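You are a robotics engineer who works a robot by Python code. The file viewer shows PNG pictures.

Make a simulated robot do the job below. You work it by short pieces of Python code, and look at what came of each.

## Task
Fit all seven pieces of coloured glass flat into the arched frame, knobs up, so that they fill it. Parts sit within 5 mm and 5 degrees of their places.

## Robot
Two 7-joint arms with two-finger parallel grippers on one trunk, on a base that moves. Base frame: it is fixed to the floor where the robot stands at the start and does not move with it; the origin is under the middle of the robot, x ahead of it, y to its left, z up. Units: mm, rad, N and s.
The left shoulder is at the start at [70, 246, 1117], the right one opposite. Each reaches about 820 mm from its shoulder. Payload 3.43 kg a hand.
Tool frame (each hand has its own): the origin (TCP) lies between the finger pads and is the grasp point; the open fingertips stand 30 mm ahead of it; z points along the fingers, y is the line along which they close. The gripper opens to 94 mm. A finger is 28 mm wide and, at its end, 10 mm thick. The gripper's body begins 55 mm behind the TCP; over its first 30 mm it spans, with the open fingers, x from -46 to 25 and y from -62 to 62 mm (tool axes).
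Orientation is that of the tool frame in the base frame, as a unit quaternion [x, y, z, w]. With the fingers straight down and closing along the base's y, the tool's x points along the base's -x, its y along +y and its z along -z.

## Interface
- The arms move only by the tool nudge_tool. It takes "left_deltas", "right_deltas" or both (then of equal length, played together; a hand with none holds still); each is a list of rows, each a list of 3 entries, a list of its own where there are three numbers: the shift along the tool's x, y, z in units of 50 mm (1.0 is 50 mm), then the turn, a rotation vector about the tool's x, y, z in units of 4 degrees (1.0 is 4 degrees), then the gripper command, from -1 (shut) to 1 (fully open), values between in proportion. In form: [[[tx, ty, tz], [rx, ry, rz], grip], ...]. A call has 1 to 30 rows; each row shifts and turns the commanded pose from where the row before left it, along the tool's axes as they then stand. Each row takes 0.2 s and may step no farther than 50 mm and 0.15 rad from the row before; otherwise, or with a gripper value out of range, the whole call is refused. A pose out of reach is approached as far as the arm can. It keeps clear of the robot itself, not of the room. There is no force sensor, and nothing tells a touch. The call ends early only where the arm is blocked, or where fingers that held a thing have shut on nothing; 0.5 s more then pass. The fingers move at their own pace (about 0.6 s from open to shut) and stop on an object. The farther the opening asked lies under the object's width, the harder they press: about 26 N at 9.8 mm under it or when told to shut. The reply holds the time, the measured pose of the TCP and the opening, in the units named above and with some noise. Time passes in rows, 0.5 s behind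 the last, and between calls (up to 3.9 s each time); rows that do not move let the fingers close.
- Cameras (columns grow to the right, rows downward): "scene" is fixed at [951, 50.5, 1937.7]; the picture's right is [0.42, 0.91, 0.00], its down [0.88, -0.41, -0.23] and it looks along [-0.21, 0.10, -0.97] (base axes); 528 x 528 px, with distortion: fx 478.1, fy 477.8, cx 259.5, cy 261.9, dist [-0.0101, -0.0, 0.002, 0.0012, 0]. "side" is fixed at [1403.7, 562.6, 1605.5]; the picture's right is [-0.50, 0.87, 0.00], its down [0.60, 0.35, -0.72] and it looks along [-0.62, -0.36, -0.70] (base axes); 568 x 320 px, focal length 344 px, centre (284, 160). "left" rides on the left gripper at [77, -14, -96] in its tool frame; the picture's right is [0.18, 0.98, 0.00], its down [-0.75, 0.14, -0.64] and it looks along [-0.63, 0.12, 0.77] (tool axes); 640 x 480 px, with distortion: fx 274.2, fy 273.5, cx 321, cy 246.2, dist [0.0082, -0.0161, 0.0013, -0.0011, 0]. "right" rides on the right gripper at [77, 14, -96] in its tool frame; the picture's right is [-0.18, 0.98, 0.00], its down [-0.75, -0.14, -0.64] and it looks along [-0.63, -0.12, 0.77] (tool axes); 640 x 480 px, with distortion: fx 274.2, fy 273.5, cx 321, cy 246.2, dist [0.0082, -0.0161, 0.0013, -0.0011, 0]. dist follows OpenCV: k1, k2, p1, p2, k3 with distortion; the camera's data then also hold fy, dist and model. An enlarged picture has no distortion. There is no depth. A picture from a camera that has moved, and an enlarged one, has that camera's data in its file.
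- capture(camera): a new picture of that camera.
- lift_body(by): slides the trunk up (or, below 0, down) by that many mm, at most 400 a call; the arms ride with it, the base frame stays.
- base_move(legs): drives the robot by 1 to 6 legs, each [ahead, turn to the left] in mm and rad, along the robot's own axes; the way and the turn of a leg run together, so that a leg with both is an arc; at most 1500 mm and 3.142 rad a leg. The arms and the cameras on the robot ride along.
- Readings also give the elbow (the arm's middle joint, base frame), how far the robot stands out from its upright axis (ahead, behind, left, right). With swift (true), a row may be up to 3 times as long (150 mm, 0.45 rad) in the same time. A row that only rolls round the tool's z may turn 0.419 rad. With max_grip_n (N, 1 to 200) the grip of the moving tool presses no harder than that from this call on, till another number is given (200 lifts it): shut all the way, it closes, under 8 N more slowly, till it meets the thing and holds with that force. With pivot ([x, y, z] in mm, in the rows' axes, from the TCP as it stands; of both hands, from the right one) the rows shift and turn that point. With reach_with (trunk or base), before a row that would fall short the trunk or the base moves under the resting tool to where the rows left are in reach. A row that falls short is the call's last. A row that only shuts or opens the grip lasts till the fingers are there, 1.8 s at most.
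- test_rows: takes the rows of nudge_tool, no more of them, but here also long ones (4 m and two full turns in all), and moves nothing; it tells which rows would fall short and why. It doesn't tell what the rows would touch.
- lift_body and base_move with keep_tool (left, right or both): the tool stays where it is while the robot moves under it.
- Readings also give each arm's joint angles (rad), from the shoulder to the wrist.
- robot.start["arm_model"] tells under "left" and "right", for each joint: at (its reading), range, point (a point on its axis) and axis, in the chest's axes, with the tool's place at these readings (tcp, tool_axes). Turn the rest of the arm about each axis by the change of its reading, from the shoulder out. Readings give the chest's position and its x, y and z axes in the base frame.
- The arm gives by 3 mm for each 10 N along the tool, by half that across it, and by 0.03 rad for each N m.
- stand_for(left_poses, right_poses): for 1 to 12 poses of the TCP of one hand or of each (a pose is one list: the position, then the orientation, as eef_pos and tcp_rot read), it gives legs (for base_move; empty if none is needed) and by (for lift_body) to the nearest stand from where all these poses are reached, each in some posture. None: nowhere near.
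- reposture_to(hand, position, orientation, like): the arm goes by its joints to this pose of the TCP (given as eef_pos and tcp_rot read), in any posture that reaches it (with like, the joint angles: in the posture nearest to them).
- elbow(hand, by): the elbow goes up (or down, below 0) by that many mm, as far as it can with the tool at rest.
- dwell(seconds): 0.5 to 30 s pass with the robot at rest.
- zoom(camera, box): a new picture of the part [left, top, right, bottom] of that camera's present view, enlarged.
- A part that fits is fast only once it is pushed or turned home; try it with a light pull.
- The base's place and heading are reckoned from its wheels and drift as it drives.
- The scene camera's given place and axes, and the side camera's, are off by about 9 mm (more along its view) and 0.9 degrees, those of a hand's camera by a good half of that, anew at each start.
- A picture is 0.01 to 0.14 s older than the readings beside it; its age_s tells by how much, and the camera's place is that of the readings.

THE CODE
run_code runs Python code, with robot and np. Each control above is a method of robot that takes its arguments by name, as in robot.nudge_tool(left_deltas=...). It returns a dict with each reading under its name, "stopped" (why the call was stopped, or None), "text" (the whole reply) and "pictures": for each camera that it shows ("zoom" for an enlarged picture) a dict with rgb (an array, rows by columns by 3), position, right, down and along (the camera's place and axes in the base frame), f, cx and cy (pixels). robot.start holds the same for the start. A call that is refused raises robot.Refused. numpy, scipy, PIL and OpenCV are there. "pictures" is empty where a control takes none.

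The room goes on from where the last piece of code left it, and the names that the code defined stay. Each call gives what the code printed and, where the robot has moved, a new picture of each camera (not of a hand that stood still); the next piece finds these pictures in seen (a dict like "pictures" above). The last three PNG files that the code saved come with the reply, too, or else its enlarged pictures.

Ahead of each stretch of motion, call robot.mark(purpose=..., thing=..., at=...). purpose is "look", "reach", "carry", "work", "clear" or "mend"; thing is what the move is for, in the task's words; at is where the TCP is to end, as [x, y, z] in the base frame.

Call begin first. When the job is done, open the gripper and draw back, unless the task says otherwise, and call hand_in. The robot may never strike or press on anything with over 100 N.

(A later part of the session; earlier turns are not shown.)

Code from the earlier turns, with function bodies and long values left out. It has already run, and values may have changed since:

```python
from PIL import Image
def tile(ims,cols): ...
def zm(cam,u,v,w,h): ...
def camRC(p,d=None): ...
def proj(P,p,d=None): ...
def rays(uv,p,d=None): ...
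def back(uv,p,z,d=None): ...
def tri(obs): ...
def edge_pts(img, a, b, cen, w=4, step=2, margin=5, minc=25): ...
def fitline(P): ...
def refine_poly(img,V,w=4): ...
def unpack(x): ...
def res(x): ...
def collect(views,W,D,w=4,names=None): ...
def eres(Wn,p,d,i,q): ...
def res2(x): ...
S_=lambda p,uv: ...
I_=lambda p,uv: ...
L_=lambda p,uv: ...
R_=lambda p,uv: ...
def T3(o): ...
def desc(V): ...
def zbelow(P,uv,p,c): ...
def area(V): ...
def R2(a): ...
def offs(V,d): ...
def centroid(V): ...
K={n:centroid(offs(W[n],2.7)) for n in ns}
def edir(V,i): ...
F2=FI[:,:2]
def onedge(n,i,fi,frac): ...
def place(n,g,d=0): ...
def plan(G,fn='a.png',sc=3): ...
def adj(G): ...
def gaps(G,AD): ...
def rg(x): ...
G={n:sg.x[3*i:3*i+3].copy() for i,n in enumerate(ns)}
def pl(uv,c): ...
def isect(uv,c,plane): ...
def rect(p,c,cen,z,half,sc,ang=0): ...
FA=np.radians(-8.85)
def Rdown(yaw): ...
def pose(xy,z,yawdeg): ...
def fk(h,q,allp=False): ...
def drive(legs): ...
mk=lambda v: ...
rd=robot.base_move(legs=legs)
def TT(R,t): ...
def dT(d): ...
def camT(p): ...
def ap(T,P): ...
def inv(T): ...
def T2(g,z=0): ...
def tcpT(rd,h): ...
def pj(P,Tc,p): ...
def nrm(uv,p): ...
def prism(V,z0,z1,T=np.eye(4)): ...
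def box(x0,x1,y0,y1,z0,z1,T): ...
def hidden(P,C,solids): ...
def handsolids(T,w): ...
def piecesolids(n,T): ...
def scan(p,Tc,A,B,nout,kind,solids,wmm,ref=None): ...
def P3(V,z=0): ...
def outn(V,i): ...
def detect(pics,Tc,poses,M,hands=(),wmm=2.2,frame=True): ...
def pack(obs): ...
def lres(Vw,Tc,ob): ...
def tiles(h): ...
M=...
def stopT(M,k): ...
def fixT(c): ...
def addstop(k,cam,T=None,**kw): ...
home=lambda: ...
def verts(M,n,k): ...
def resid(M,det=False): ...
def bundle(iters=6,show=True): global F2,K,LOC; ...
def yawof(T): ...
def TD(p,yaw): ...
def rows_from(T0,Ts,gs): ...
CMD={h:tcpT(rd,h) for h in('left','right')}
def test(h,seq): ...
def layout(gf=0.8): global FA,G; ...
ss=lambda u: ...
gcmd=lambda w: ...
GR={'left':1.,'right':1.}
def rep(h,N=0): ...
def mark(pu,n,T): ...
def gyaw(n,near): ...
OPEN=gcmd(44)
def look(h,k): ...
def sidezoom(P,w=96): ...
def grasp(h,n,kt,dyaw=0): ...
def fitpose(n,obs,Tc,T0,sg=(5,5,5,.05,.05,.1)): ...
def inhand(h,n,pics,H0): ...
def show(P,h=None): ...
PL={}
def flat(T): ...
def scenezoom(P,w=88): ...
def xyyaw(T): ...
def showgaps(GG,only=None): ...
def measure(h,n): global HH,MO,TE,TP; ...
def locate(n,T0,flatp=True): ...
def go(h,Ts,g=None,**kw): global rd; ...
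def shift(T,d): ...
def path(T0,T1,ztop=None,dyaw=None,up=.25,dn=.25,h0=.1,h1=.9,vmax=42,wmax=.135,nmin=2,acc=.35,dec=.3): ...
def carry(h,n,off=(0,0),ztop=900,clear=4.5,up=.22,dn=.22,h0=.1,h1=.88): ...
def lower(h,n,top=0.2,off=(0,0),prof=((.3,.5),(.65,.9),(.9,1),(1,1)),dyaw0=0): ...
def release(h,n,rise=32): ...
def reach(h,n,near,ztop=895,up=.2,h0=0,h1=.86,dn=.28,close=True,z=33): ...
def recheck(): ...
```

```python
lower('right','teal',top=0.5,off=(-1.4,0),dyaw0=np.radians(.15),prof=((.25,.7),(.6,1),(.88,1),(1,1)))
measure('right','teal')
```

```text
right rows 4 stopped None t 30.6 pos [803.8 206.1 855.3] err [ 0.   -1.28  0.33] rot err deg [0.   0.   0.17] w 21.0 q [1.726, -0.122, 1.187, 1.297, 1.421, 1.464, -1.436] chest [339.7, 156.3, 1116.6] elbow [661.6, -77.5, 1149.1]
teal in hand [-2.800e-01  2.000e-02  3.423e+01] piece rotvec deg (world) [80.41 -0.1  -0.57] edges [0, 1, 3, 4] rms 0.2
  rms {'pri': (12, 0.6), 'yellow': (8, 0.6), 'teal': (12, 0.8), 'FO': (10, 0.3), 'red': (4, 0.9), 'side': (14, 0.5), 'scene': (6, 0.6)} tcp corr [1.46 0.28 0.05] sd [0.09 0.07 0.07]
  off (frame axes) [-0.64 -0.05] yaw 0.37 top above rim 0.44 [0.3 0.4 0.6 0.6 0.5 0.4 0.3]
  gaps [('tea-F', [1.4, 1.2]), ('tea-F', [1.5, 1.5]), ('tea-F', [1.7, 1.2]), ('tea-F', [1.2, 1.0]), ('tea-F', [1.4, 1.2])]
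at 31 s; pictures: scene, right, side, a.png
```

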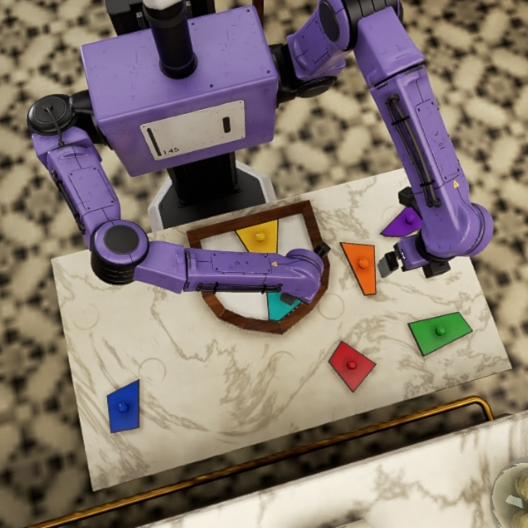

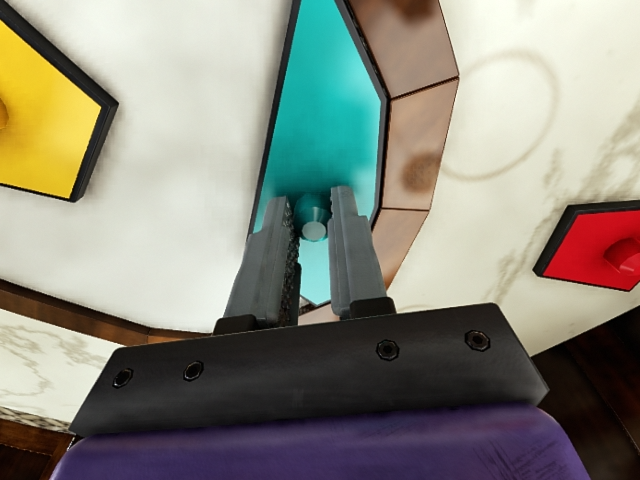

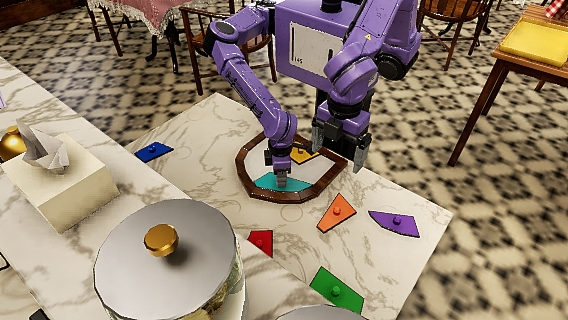

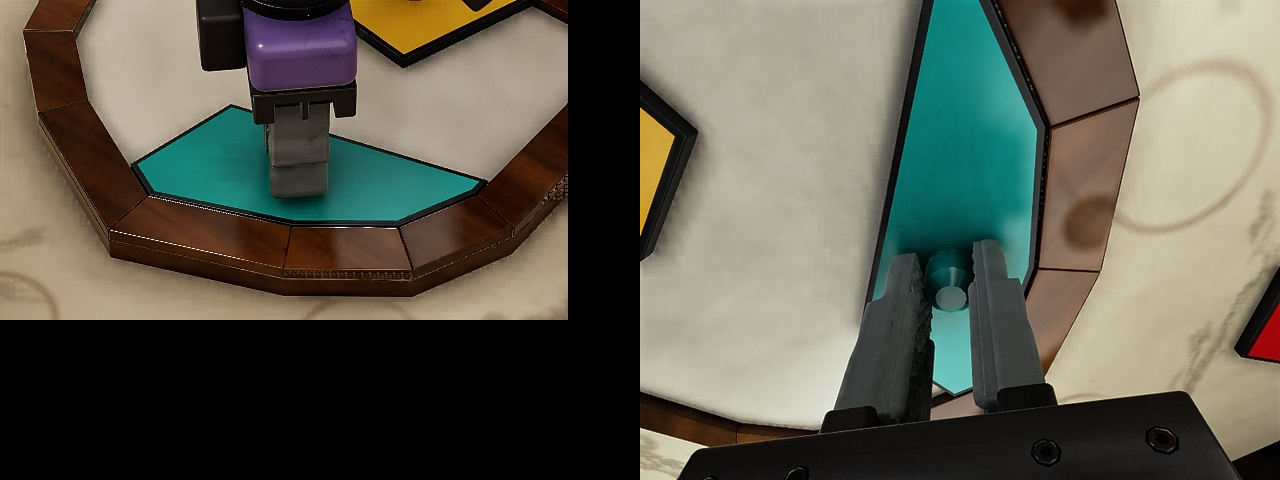

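```python
def ok(n,tol=.7,ta=.5):
    g=xyyaw(TP); return np.linalg.norm(g[:2]-G[n][:2])<tol and abs(np.degrees((g[2]-G[n][2]+np.pi)%(2*np.pi)-np.pi))<ta and TP[2,3]-M['zf'][0]<1
lower('right','teal',top=0.2,off=(.25,.2),dyaw0=np.radians(.15),prof=((1,1),))
measure('right','teal')
if ok('teal'):
    release('right','teal')
    reach('right','blue',-59,z=32.2)
    HH=inhand('right','blue',tiles('right'),inv(tcpT(rd,'right'))@home()['blue'])
    recheck(); show([*K['blue'],830],'right')
```

```text
right rows 1 stopped None t 31.0 pos [804.1 206.4 855.3] err [-0.62 -1.09  0.56] rot err deg [0.   0.   0.24] w 21.0 q [1.726, -0.122, 1.187, 1.295, 1.421, 1.463, -1.433] chest [339.6, 156.3, 1116.6] elbow [661.6, -77.5, 1149.1]
teal in hand [-2.700e-01  3.000e-02  3.424e+01] piece rotvec deg (world) [ 8.025e+01 -8.000e-02 -6.300e-01] edges [0, 1, 3, 4] rms 0.2
  rms {'pri': (12, 0.7), 'yellow': (8, 0.6), 'teal': (12, 0.7), 'FO': (10, 0.3), 'red': (4, 0.8), 'side': (14, 0.5), 'scene': (6, 0.6)} tcp corr [ 1.44  0.27 -0.02] sd [0.09 0.07 0.07]
  off (frame axes) [-0.38  0.28] yaw 0.16 top above rim 0.34 [0.3 0.3 0.3 0.4 0.4 0.4 0.4]
  gaps [('tea-F', [0.8, 0.7]), ('tea-F', [0.8, 1.0]), ('tea-F', [1.1, 0.8]), ('tea-F', [0.8, 0.9]), ('tea-F', [1.3, 1.2])]
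right rows 4 stopped None t 32.6 pos [806.5 206.2 886.2] err [ 1.78 -1.29 -0.54] rot err deg [0.   0.   0.14] w 44.6 q [1.782, -0.11, 1.22, 1.312, 1.442, 1.513, -1.454] chest [339.5, 156.3, 1116.6] elbow [658.1, -79.3, 1167.8]
every row is in reach
right rows 16 stopped None t 36.4 pos [ 886.3 -253.   841.3] err [ 0.31 -0.32  1.46] rot err deg [ 0.1  -0.06 -0.  ] w 21.0 q [1.775, 0.728, 0.967, 1.243, 1.482, 1.408, -2.25] chest [339.5, 156.1, 1116.6] elbow [571.6, -305.0, 1147.4]
blue in hand [5.600e-01 2.000e-02 3.337e+01] piece rotvec deg (world) [-0.03  0.07  0.02] edges [0, 1, 2, 3] rms 0.1
yellow shift [ 0.   -0.    0.29] rot [-0.04 -0.13  0.  ] {'side': [0, 1, 2, 3], 'scene': [0, 1, 2, 3]} rms 0.2
   off [-0.39  0.37] 0.12
teal shift [0.04 0.17 0.5 ] rot [-0.05  0.   -0.17] {'side': [0, 1, 2, 3, 4, 5, 6], 'scene': [0, 1, 2, 3, 4, 5, 6]} rms 0.2
   off [-0.37  0.45] -0.0
  gaps [('tea-F', [0.5, 0.4]), ('tea-F', [0.4, 0.7]), ('tea-F', [0.9, 0.7]), ('tea-F', [0.7, 1.0]), ('tea-F', [1.5, 1.4]), ('yel-F', [0.5, 0.3])]
at 36 s; pictures: scene, right, side, a.png
```

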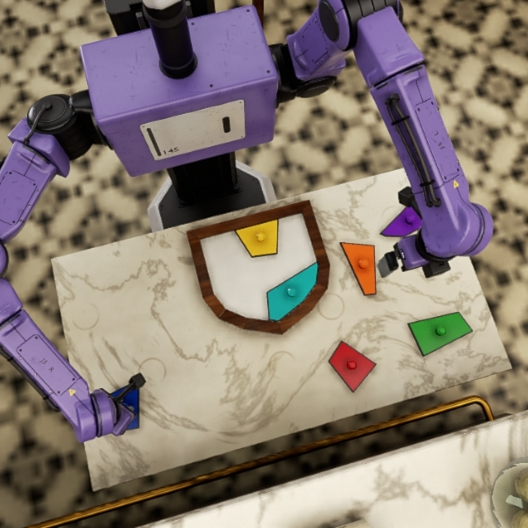

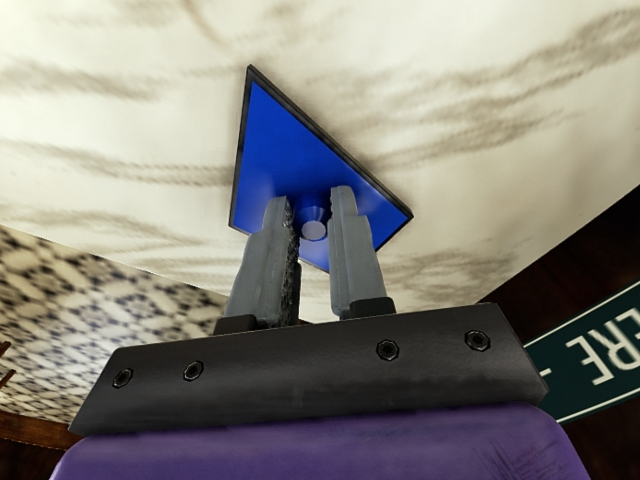

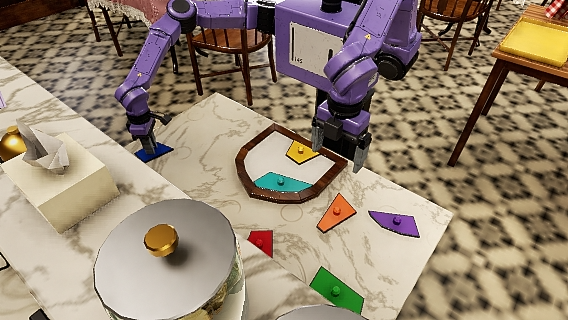

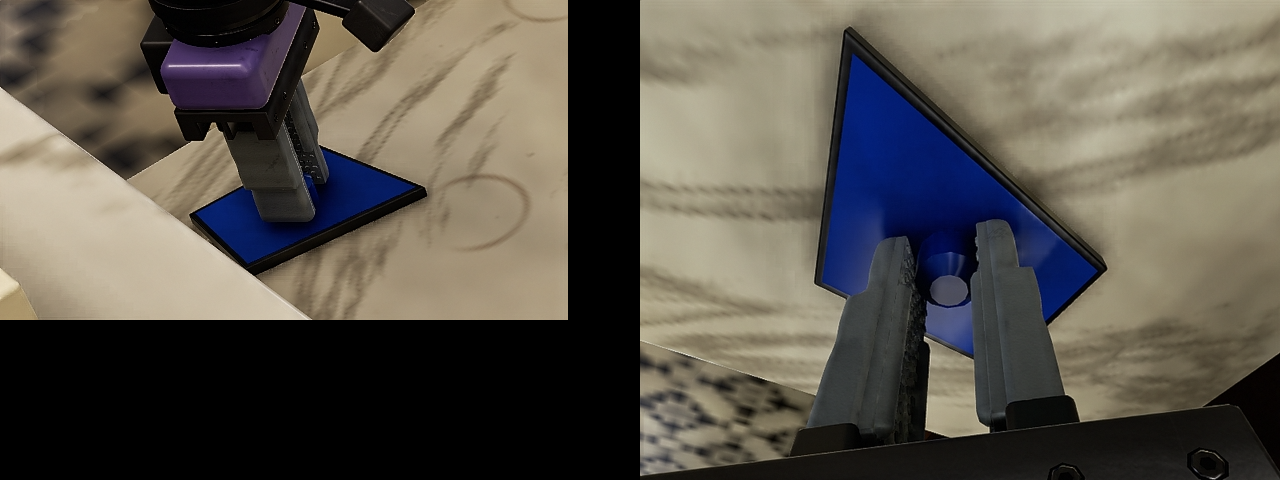

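```python
ZP=M['zf'][0]+.35
def release(h,n,rise=32):
    T0=CMD[h]; Ts=[T0]+[shift(T0,[0,0,rise*f_]) for f_ in(.2,.65,1)]
    mark('clear',n,Ts[-1]); go(h,Ts,OPEN); PL[n]=T2(xyyaw(TP),ZP)
def recheck():
    for n in list(PL):
        T=locate(n,PL[n]); g=xyyaw(T); PL[n]=T2(g,ZP); print('   off',(R2(-FA)@(g[:2]-G[n][:2])).round(2),np.degrees((g[2]-G[n][2]+np.pi)%(2*np.pi)-np.pi).round(2))
    showgaps({m:xyyaw(PL[m]) for m in PL})
for n in PL: PL[n][2,3]=ZP
carry('right','blue',off=(0.5,.9),ztop=885,clear=2.8,h1=.82,dn=.25)
measure('right','blue')
```

```text
every row is in reach
right rows 20 stopped None t 40.9 pos [637.  102.8 866.1] err [-0.88 -0.32  1.58] rot err deg [ 0.11 -0.33  0.2 ] w 21.0 q [1.758, 0.365, 1.241, 2.203, 1.122, 1.492, 0.6] chest [339.6, 156.4, 1116.3] elbow [635.9, -212.0, 1159.4]
blue in hand [ 0.6   0.04 33.34] piece rotvec deg (world) [-84.48   0.25  -0.26] edges [0, 1, 2, 3] rms 0.0
  rms {'pri': (12, 0.8), 'yellow': (16, 0.1), 'FO': (14, 0.4), 'blue': (12, 0.2), 'side': (8, 0.5), 'scene': (2, 0.1)} tcp corr [ 0.16  0.54 -1.42] sd [0.13 0.08 0.09]
  off (frame axes) [-0.03  1.07] yaw 0.12 top above rim 10.27 [10.3 10.7 10.2  9.9]
  gaps [('blu-yel', [1.0, 1.1]), ('blu-F', [1.9, 1.8]), ('blu-F', [0.9, 0.7])]
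at 41 s; pictures: scene, right, side, a.png
```

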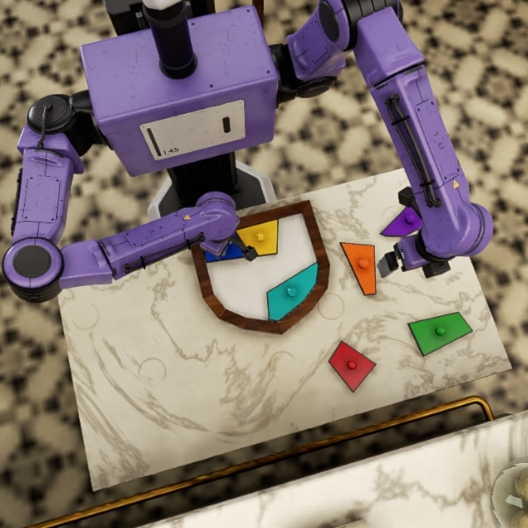

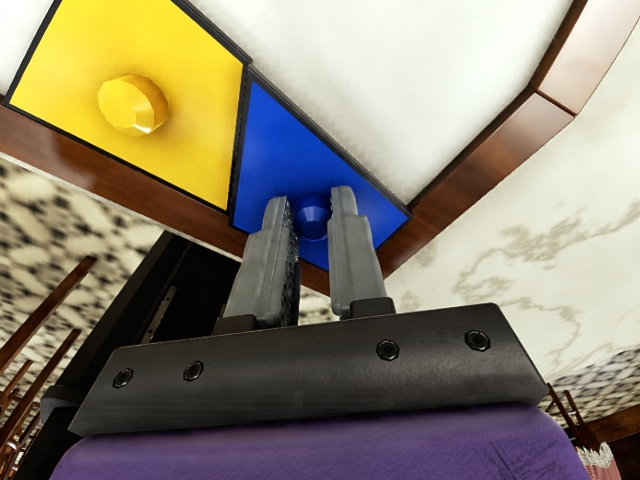

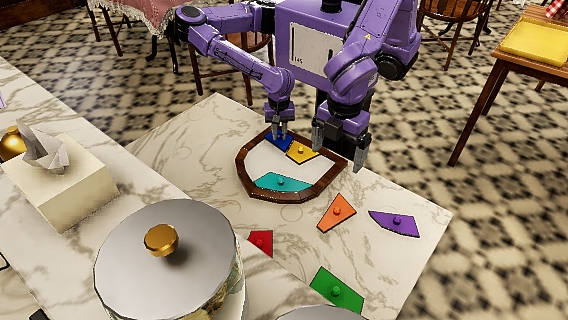

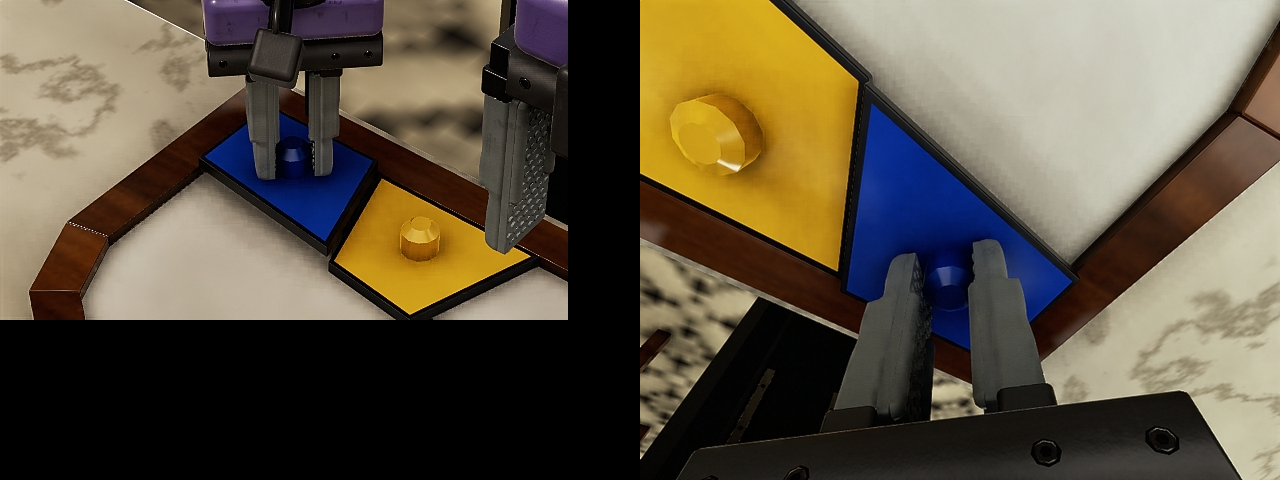

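```python
lower('right','blue',top=0.9,off=(0,.85),dyaw0=np.radians(.1),prof=((.25,.7),(.6,1),(.88,1),(1,1)))
measure('right','blue')
```

```text
right rows 4 stopped None t 42.2 pos [636.9 101.9 854.6] err [-0.97 -1.   -0.55] rot err deg [ 0.11 -0.33  0.22] w 21.0 q [1.742, 0.361, 1.222, 2.197, 1.101, 1.477, 0.609] chest [339.6, 156.1, 1116.3] elbow [635.9, -215.9, 1154.4]
blue in hand [ 0.6   0.04 33.34] piece rotvec deg (world) [-84.49   0.26  -0.27] edges [0, 1, 2, 3] rms 0.1
  rms {'pri': (12, 0.3), 'yellow': (14, 0.2), 'FO': (14, 0.3), 'blue': (12, 0.1), 'side': (8, 0.2), 'scene': (2, 0.1)} tcp corr [0.31 0.21 0.33] sd [0.12 0.08 0.08]
  off (frame axes) [ 0.22 -0.08] yaw 0.21 top above rim 0.43 [0.4 0.8 0.4 0.1]
  gaps [('blu-yel', [2.2, 2.1]), ('blu-F', [0.8, 0.6]), ('blu-F', [1.2, 0.9])]
at 42 s; pictures: scene, right, side, a.png
```

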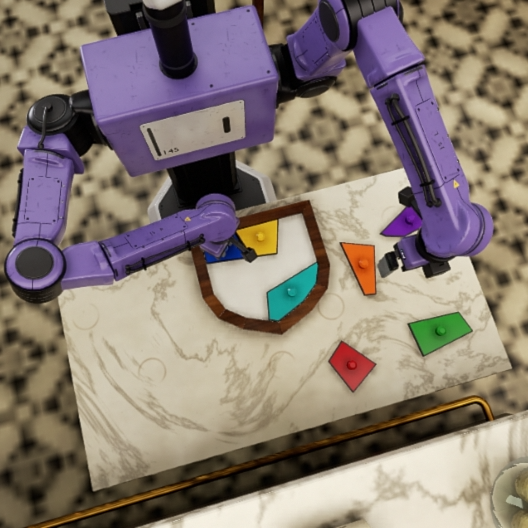

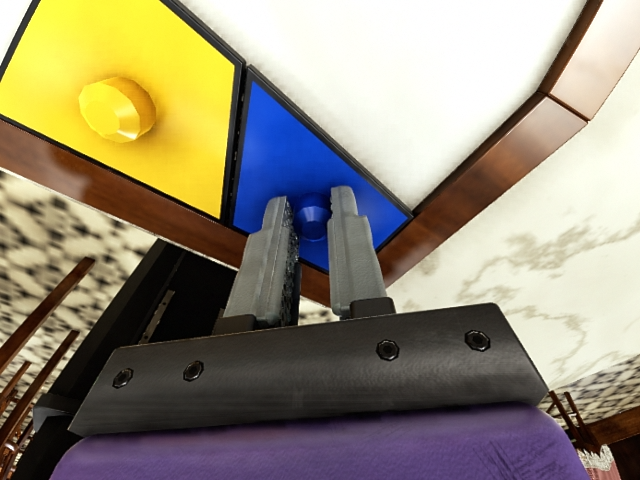

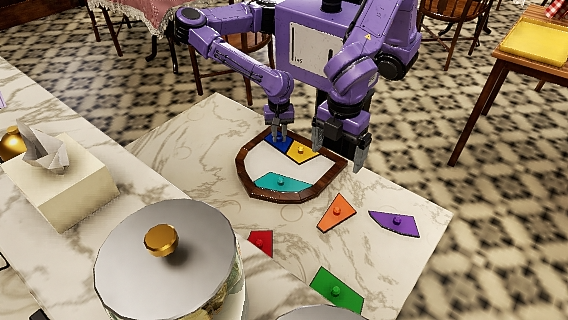

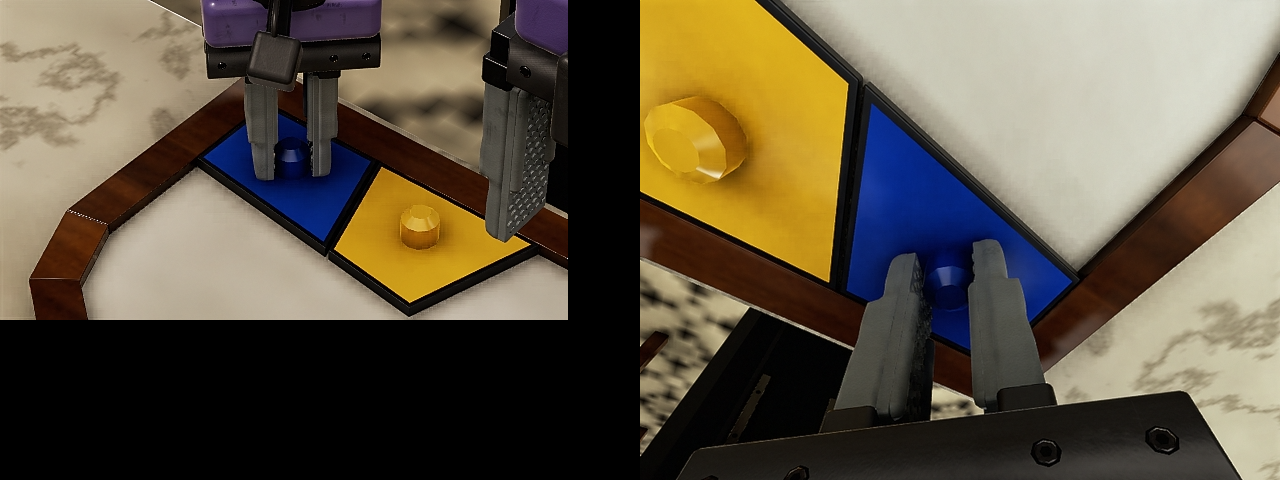

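```python
def withdraw(h,n,p):
    T0=CMD[h]; T1=TT(T0[:3,:3],p); Ts=[T0]+path(T0,T1,ztop=p[2],up=.6,h0=.2,h1=1,acc=.2)
    gs=[OPEN if T[2,3]<T0[2,3]+45 else 1. for T in Ts]
    mark('clear',n,T1); go(h,Ts,gs); PL[n]=T2(xyyaw(TP),ZP)
withdraw('right','blue',[660,-170,960])
recheck()
test('left',[('red',-54),('purple',-84),('green',66),('orange',96)])
test('left',[('red',-54),('purple',-114),('green',36),('orange',96)])
test('left',[('red',-54),('purple',-114),('green',36),('orange',126)])
Image.fromarray(scenezoom([*F2.mean(0)-[30,0],820],170)['rgb']).save('a.png')
```

```text
right rows 13 stopped None t 45.6 pos [ 660.4 -170.3  959.3] err [ 0.4 -0.3 -0.7] rot err deg [ 0.04 -0.11  0.11] w 93.9 q [2.187, 1.382, 1.052, 2.347, 1.105, 1.892, -0.449] chest [339.4, 156.0, 1116.6] elbow [402.8, -387.0, 1149.6]
yellow shift [-0.   -0.   -0.06] rot [-0.04 -0.13 -0.  ] {'side': [0, 1, 2, 3], 'scene': [0, 1, 2, 3]} rms 0.2
   off [-0.39  0.37] 0.12
teal shift [0.   0.   0.15] rot [-0.05  0.01  0.  ] {'side': [0, 1, 2, 3, 4, 5, 6], 'scene': [0, 1, 2, 3, 4, 5, 6]} rms 0.2
   off [-0.37  0.45] 0.0
blue shift [0.27 0.32 0.01] rot [-0.01  0.02 -0.01] {'side': [0, 1, 2, 3], 'scene': [0, 1, 2, 3]} rms 0.3
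   off [0.43 0.27] 0.2
  gaps [('tea-F', [0.5, 0.4]), ('tea-F', [0.4, 0.7]), ('tea-F', [0.9, 0.7]), ('tea-F', [0.7, 1.0]), ('tea-F', [1.5, 1.4]), ('blu-yel', [1.9, 1.9]), ('blu-F', [1.2, 0.9]), ('blu-F', [1.4, 1.1]), ('yel-F', [0.5, 0.3])]
left [('red', -54), ('purple', -84), ('green', 66), ('orange', 96)] every row is in reach
left [('red', -54), ('purple', -114), ('green', 36), ('orange', 96)] every row is in reach
left [('red', -54), ('purple', -114), ('green', 36), ('orange', 126)] every row is in reach
at 46 s; pictures: scene, right, side, a.png
```

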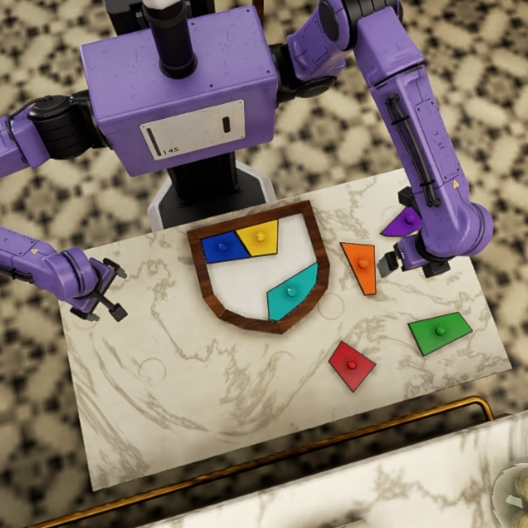

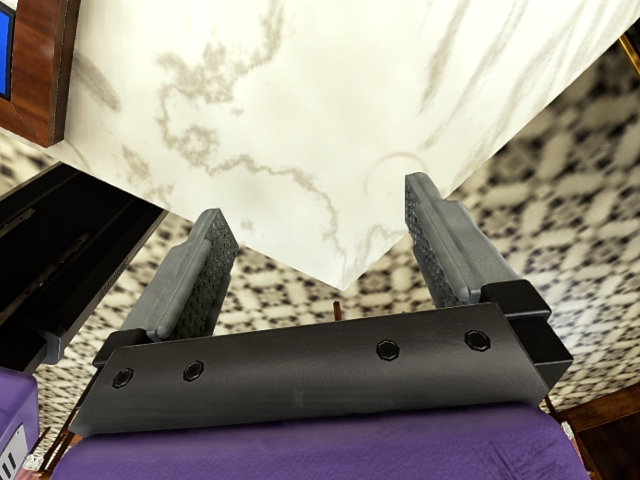

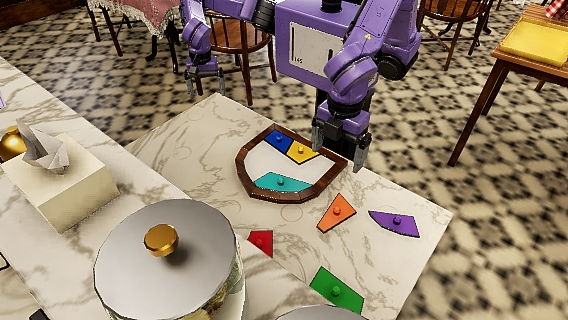

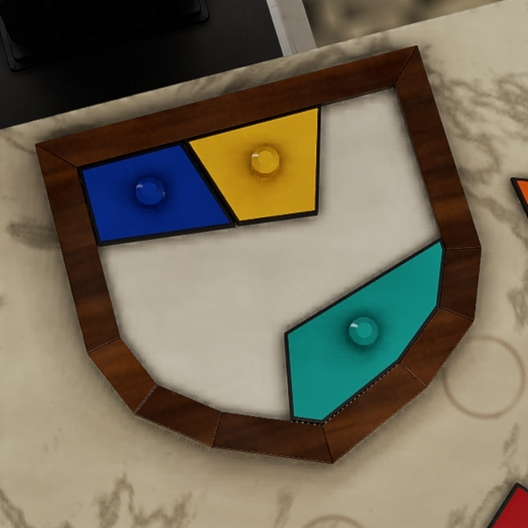

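```python
reach('left','red',-14,ztop=None,h1=.8,z=33)
HH=inhand('left','red',tiles('left'),inv(tcpT(rd,'left'))@home()['red'])
show([*K['red'],830],'left')
```

```text
every row is in reach
left rows 12 stopped None t 49.0 pos [1015.6  260.3  842.1] err [-0.24 -0.69  1.46] rot err deg [-0.1   0.13  0.01] w 21.0 q [1.901, -0.101, -0.045, 0.883, 0.419, -1.197, 0.265] chest [339.4, 156.1, 1116.6] elbow [720.6, 319.1, 1179.7]
red in hand [-1.300e-01  2.000e-02  3.365e+01] piece rotvec deg (world) [-0.02  0.03 -0.02] edges [0, 1, 2, 3] rms 0.2
at 49 s; pictures: scene, left, side, a.png
```

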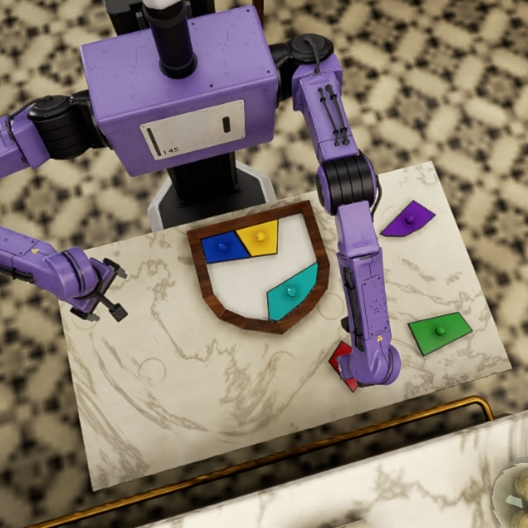

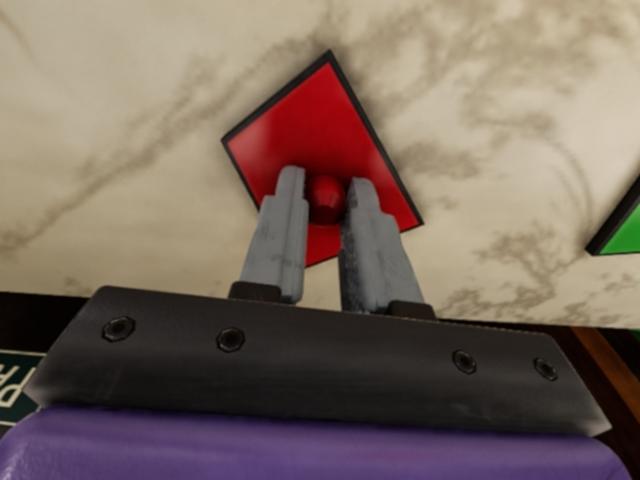

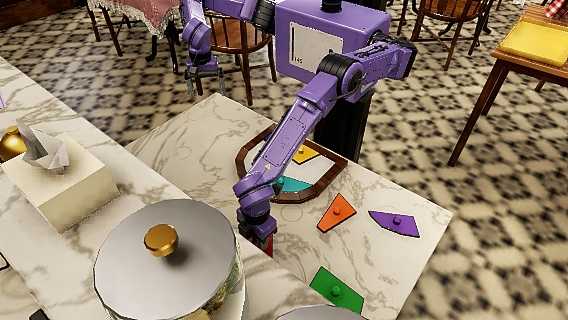

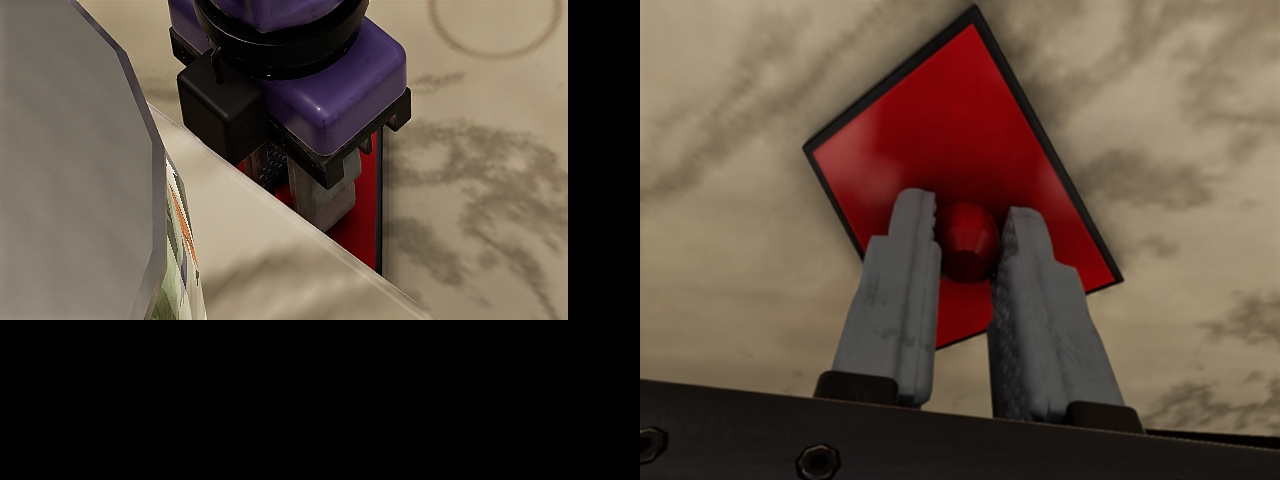

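```python
carry('left','red',off=(2.0,-.5),ztop=897,clear=2.8,h1=.84,dn=.27)
measure('left','red')
```

```text
every row is in reach
left rows 18 stopped None t 53.2 pos [678.5 271.2 864.7] err [-0.45 -0.63 -0.1 ] rot err deg [0.15 0.05 0.19] w 21.0 q [2.747, -0.129, 0.291, 2.461, 0.091, -0.309, -0.407] chest [339.4, 156.0, 1116.3] elbow [573.5, 321.0, 1368.0]
red in hand [-0.1   0.   33.72] piece rotvec deg (world) [-39.78   0.17  -0.13] edges [0, 1, 2, 3] rms 0.1
  rms {'pri': (12, 0.6), 'yellow': (8, 0.3), 'FO': (14, 0.7), 'red': (12, 0.3), 'FI': (2, 3.5), 'orange': (10, 0.3), 'blue': (4, 0.3), 'teal': (6, 0.2), 'side': (6, 0.3), 'scene': (4, 1.4)} tcp corr [-0.12  0.12 -1.14] sd [0.09 0.07 0.1 ]
  off (frame axes) [ 1.58 -1.02] yaw 0.22 top above rim 8.77 [8.7 9.  8.8 8.5]
  gaps [('red-yel', [1.0, 0.9]), ('red-F', [2.0, 1.6]), ('red-F', [2.4, 2.3])]
at 53 s; pictures: scene, left, side, a.png
```

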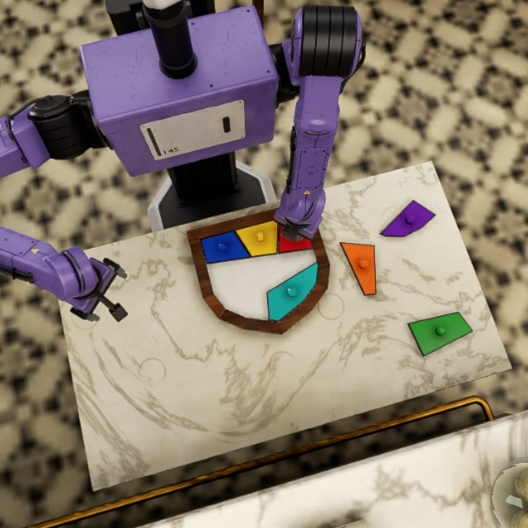

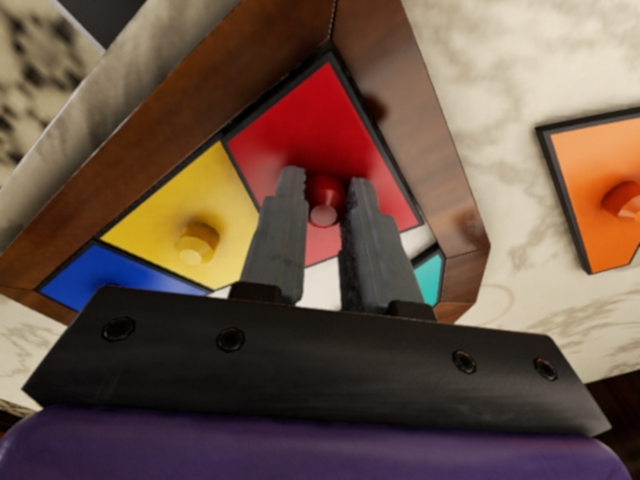

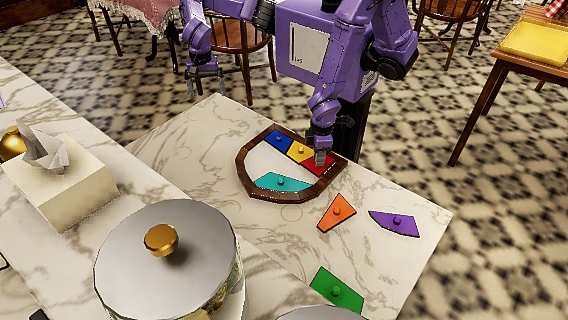

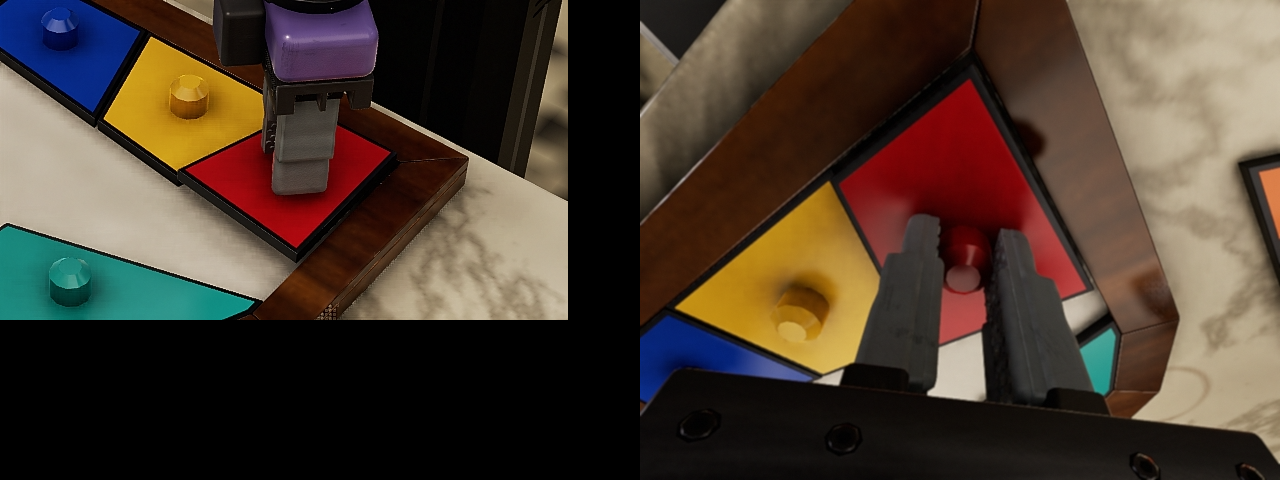

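```python
lower('left','red',top=0.8,off=(0.2,-.3),dyaw0=np.radians(.1),prof=((.25,.15),(.6,.45),(.88,.85),(1,1)))
measure('left','red')
```

```text
left rows 4 stopped None t 54.2 pos [677.9 271.9 858. ] err [ 0.2  -0.85  1.17] rot err deg [0.15 0.05 0.31] w 21.0 q [2.719, -0.136, 0.284, 2.457, 0.082, -0.281, -0.417] chest [339.6, 156.1, 1116.3] elbow [578.7, 322.1, 1362.8]
red in hand [-0.1   0.   33.72] piece rotvec deg (world) [-39.78   0.18  -0.13] edges [0, 1, 2, 3] rms 0.1
  rms {'pri': (12, 0.7), 'yellow': (10, 0.4), 'FO': (14, 0.7), 'red': (12, 0.3), 'FI': (2, 5.6), 'orange': (10, 0.3), 'teal': (6, 0.2), 'side': (6, 0.2), 'scene': (4, 1.2)} tcp corr [ 0.33  0.54 -1.17] sd [0.08 0.07 0.1 ]
  off (frame axes) [1.23 0.05] yaw 0.19 top above rim 2.05 [2.  2.3 2.  1.9]
  gaps [('red-yel', [1.9, 1.8]), ('red-F', [0.9, 0.6]), ('red-F', [2.1, 1.9])]
at 54 s; pictures: scene, left, side, a.png
```

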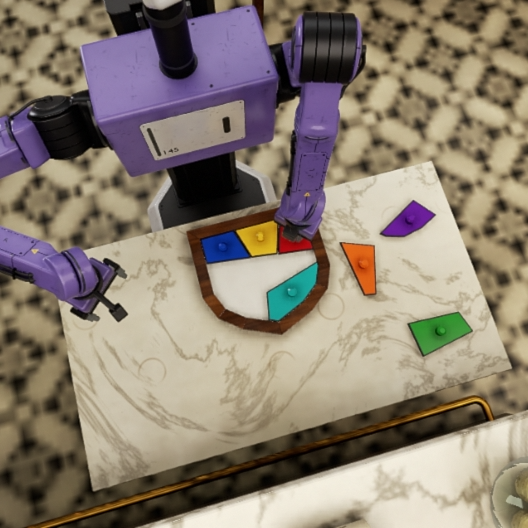

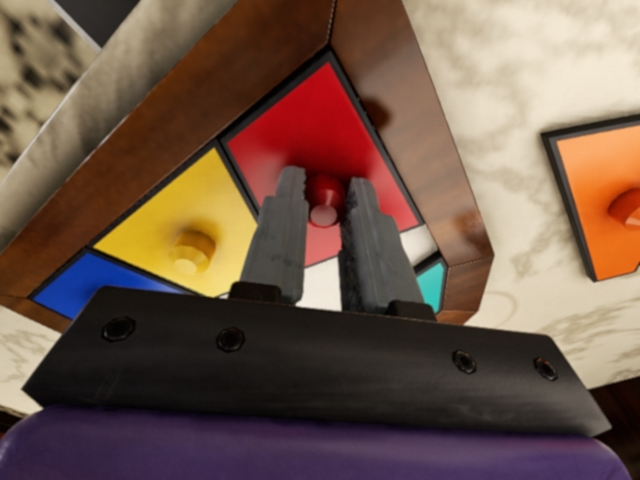

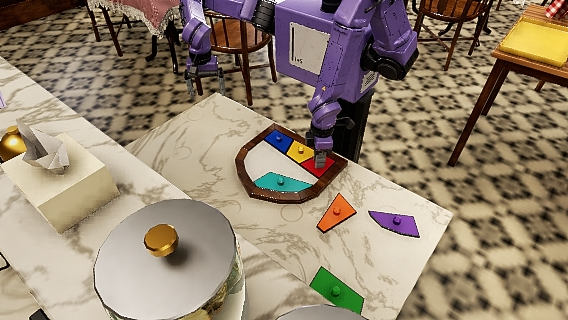

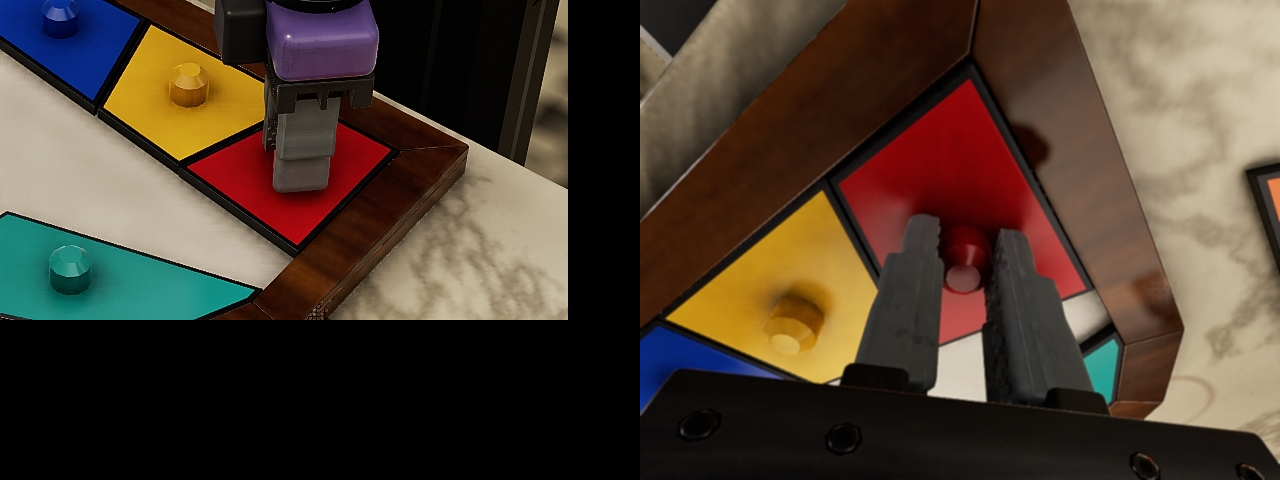

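```python
lower('left','red',top=0.4,off=(-.3,0),dyaw0=np.radians(.1),prof=((.5,.7),(1,1)))
measure('left','red')
if ok('red'):
    release('left','red')
    reach('left','purple',-64,z=32.4)
    HH=inhand('left','purple',tiles('left'),inv(tcpT(rd,'left'))@home()['purple'])
    recheck(); show([*K['purple'],830],'left')
```

```text
left rows 2 stopped None t 55.0 pos [676.4 273.7 854.8] err [ 0.22  0.75 -0.38] rot err deg [ 0.1  -0.05 -0.06] w 21.0 q [2.717, -0.134, 0.286, 2.463, 0.075, -0.271, -0.422] chest [339.6, 155.9, 1116.3] elbow [579.1, 321.8, 1365.3]
red in hand [-1.000e-01  1.000e-02  3.371e+01] piece rotvec deg (world) [-40.24   0.13  -0.23] edges [0, 1, 2, 3] rms 0.1
  rms {'pri': (12, 0.6), 'yellow': (10, 0.3), 'FO': (14, 0.7), 'red': (12, 0.2), 'orange': (8, 0.4), 'teal': (6, 0.2), 'side': (6, 0.2), 'scene': (4, 0.9)} tcp corr [ 0.1  -0.98  0.85] sd [0.08 0.07 0.11]
  off (frame axes) [-0.44  0.03] yaw -0.23 top above rim 0.86 [0.7 1.1 0.9 0.6]
  gaps [('red-yel', [1.0, 1.6]), ('red-F', [0.6, 0.9]), ('red-F', [0.2, 0.5])]
left rows 4 stopped None t 56.5 pos [675.7 274.4 888. ] err [-0.48  1.45  0.82] rot err deg [ 0.1  -0.05 -0.06] w 44.1 q [2.848, -0.094, 0.3, 2.489, 0.103, -0.398, -0.386] chest [339.3, 156.1, 1116.3] elbow [550.4, 336.3, 1382.4]
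every row is in reach
left rows 12 stopped None t 59.5 pos [760.4 553.9 841.6] err [-0.1  -1.27  1.56] rot err deg [-0.16 -0.04  0.15] w 21.2 q [2.684, 0.525, -0.489, 2.093, -0.339, -0.503, -1.094] chest [339.5, 156.2, 1116.9] elbow [599.6, 526.1, 1321.6]
purple in hand [ 1.4   0.05 32.72] piece rotvec deg (world) [-0.11 -0.05 -0.13] edges [0, 1, 2, 4] rms 0.1
yellow shift [ 0.    0.   -0.05] rot [-0.06 -0.14  0.01] {'side': [0, 1, 2, 3], 'scene': [0, 1, 2, 3]} rms 0.2
   off [-0.39  0.37] 0.13
teal shift [-0.    0.    0.15] rot [-0.05  0.   -0.  ] {'side': [0, 1, 2, 3, 4, 5, 6], 'scene': [0, 1, 2, 3, 4, 5, 6]} rms 0.1
   off [-0.37  0.45] -0.0
blue shift [0.   0.   0.01] rot [-0.02  0.02  0.  ] {'side': [0, 1, 2, 3], 'scene': [0, 1, 2, 3]} rms 0.3
   off [0.43 0.27] 0.2
red shift [-0.01  0.16 -0.01] rot [-0.01 -0.06  0.09] {'side': [0, 1, 2, 3], 'scene': [0, 1, 2, 3]} rms 0.4
   off [-0.48  0.18] -0.13
  gaps [('tea-F', [0.5, 0.4]), ('tea-F', [0.4, 0.7]), ('tea-F', [0.9, 0.7]), ('tea-F', [0.7, 1.0]), ('tea-F', [1.5, 1.4]), ('red-yel', [1.2, 1.6]), ('red-F', [0.5, 0.7]), ('red-F', [0.2, 0.4]), ('blu-yel', [1.9, 1.9]), ('blu-F', [1.2, 0.9]), ('blu-F', [1.4, 1.1]), ('yel-F', [0.5, 0.3])]
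at 60 s; pictures: scene, left, side, a.png
```

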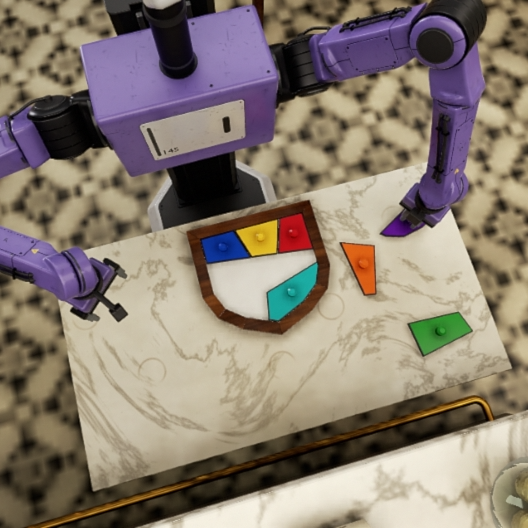

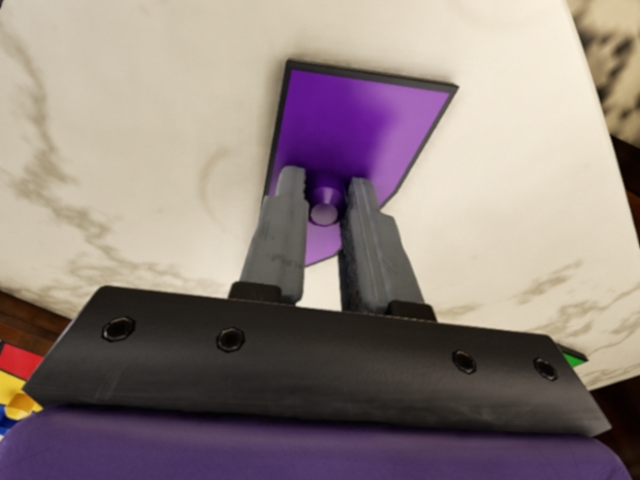

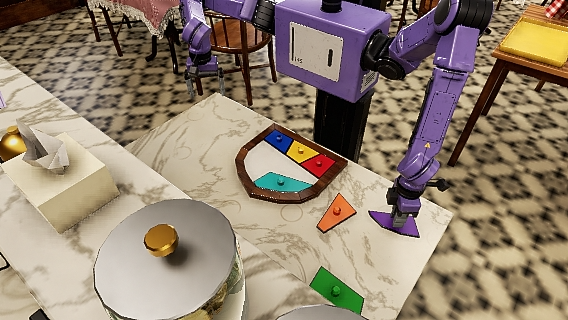

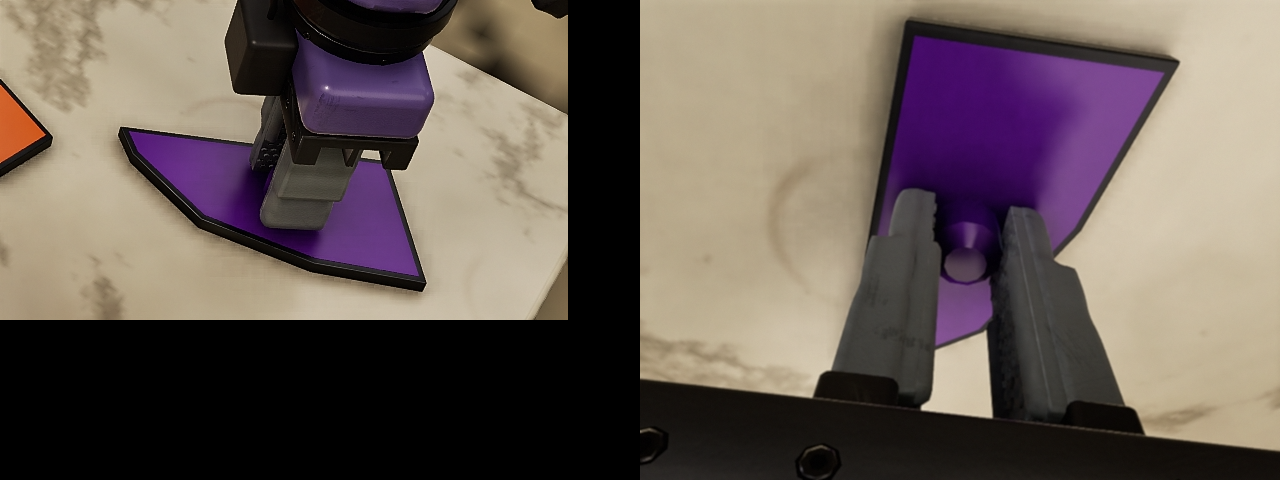

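```python
carry('left','purple',off=(-.8,.8),ztop=897,clear=3.2,h1=.84,dn=.26)
measure('left','purple')
```

```text
every row is in reach
left rows 22 stopped None t 64.5 pos [776.1  93.2 863.6] err [-1.47  0.13 -0.66] rot err deg [0.  0.  0.2] w 21.2 q [2.384, -0.234, 0.541, 1.749, -0.15, -0.763, -0.81] chest [339.5, 155.9, 1116.9] elbow [642.0, 273.4, 1301.1]
purple in hand [ 1.44  0.05 32.64] piece rotvec deg (world) [-4.953e+01  7.000e-02 -1.000e-02] edges [0, 1, 2, 4] rms 0.1
  rms {'pri': (12, 0.6), 'yellow': (4, 0.2), 'blue': (10, 0.1), 'teal': (10, 0.2), 'purple': (14, 0.2), 'FO': (14, 0.3), 'side': (8, 0.3), 'scene': (2, 0.1)} tcp corr [ 0.67 -0.39 -0.38] sd [0.08 0.09 0.09]
  off (frame axes) [-1.37  0.43] yaw 0.14 top above rim 9.52 [9.4 9.6 9.6 9.5 9.5 9.5]
  gaps [('tea-pur', [1.8, 2.0]), ('pur-F', [2.4, 2.3]), ('pur-F', [2.2, 1.9]), ('pur-F', [1.7, 1.5]), ('pur-F', [1.2, 1.2])]
at 64 s; pictures: scene, left, side, a.png
```

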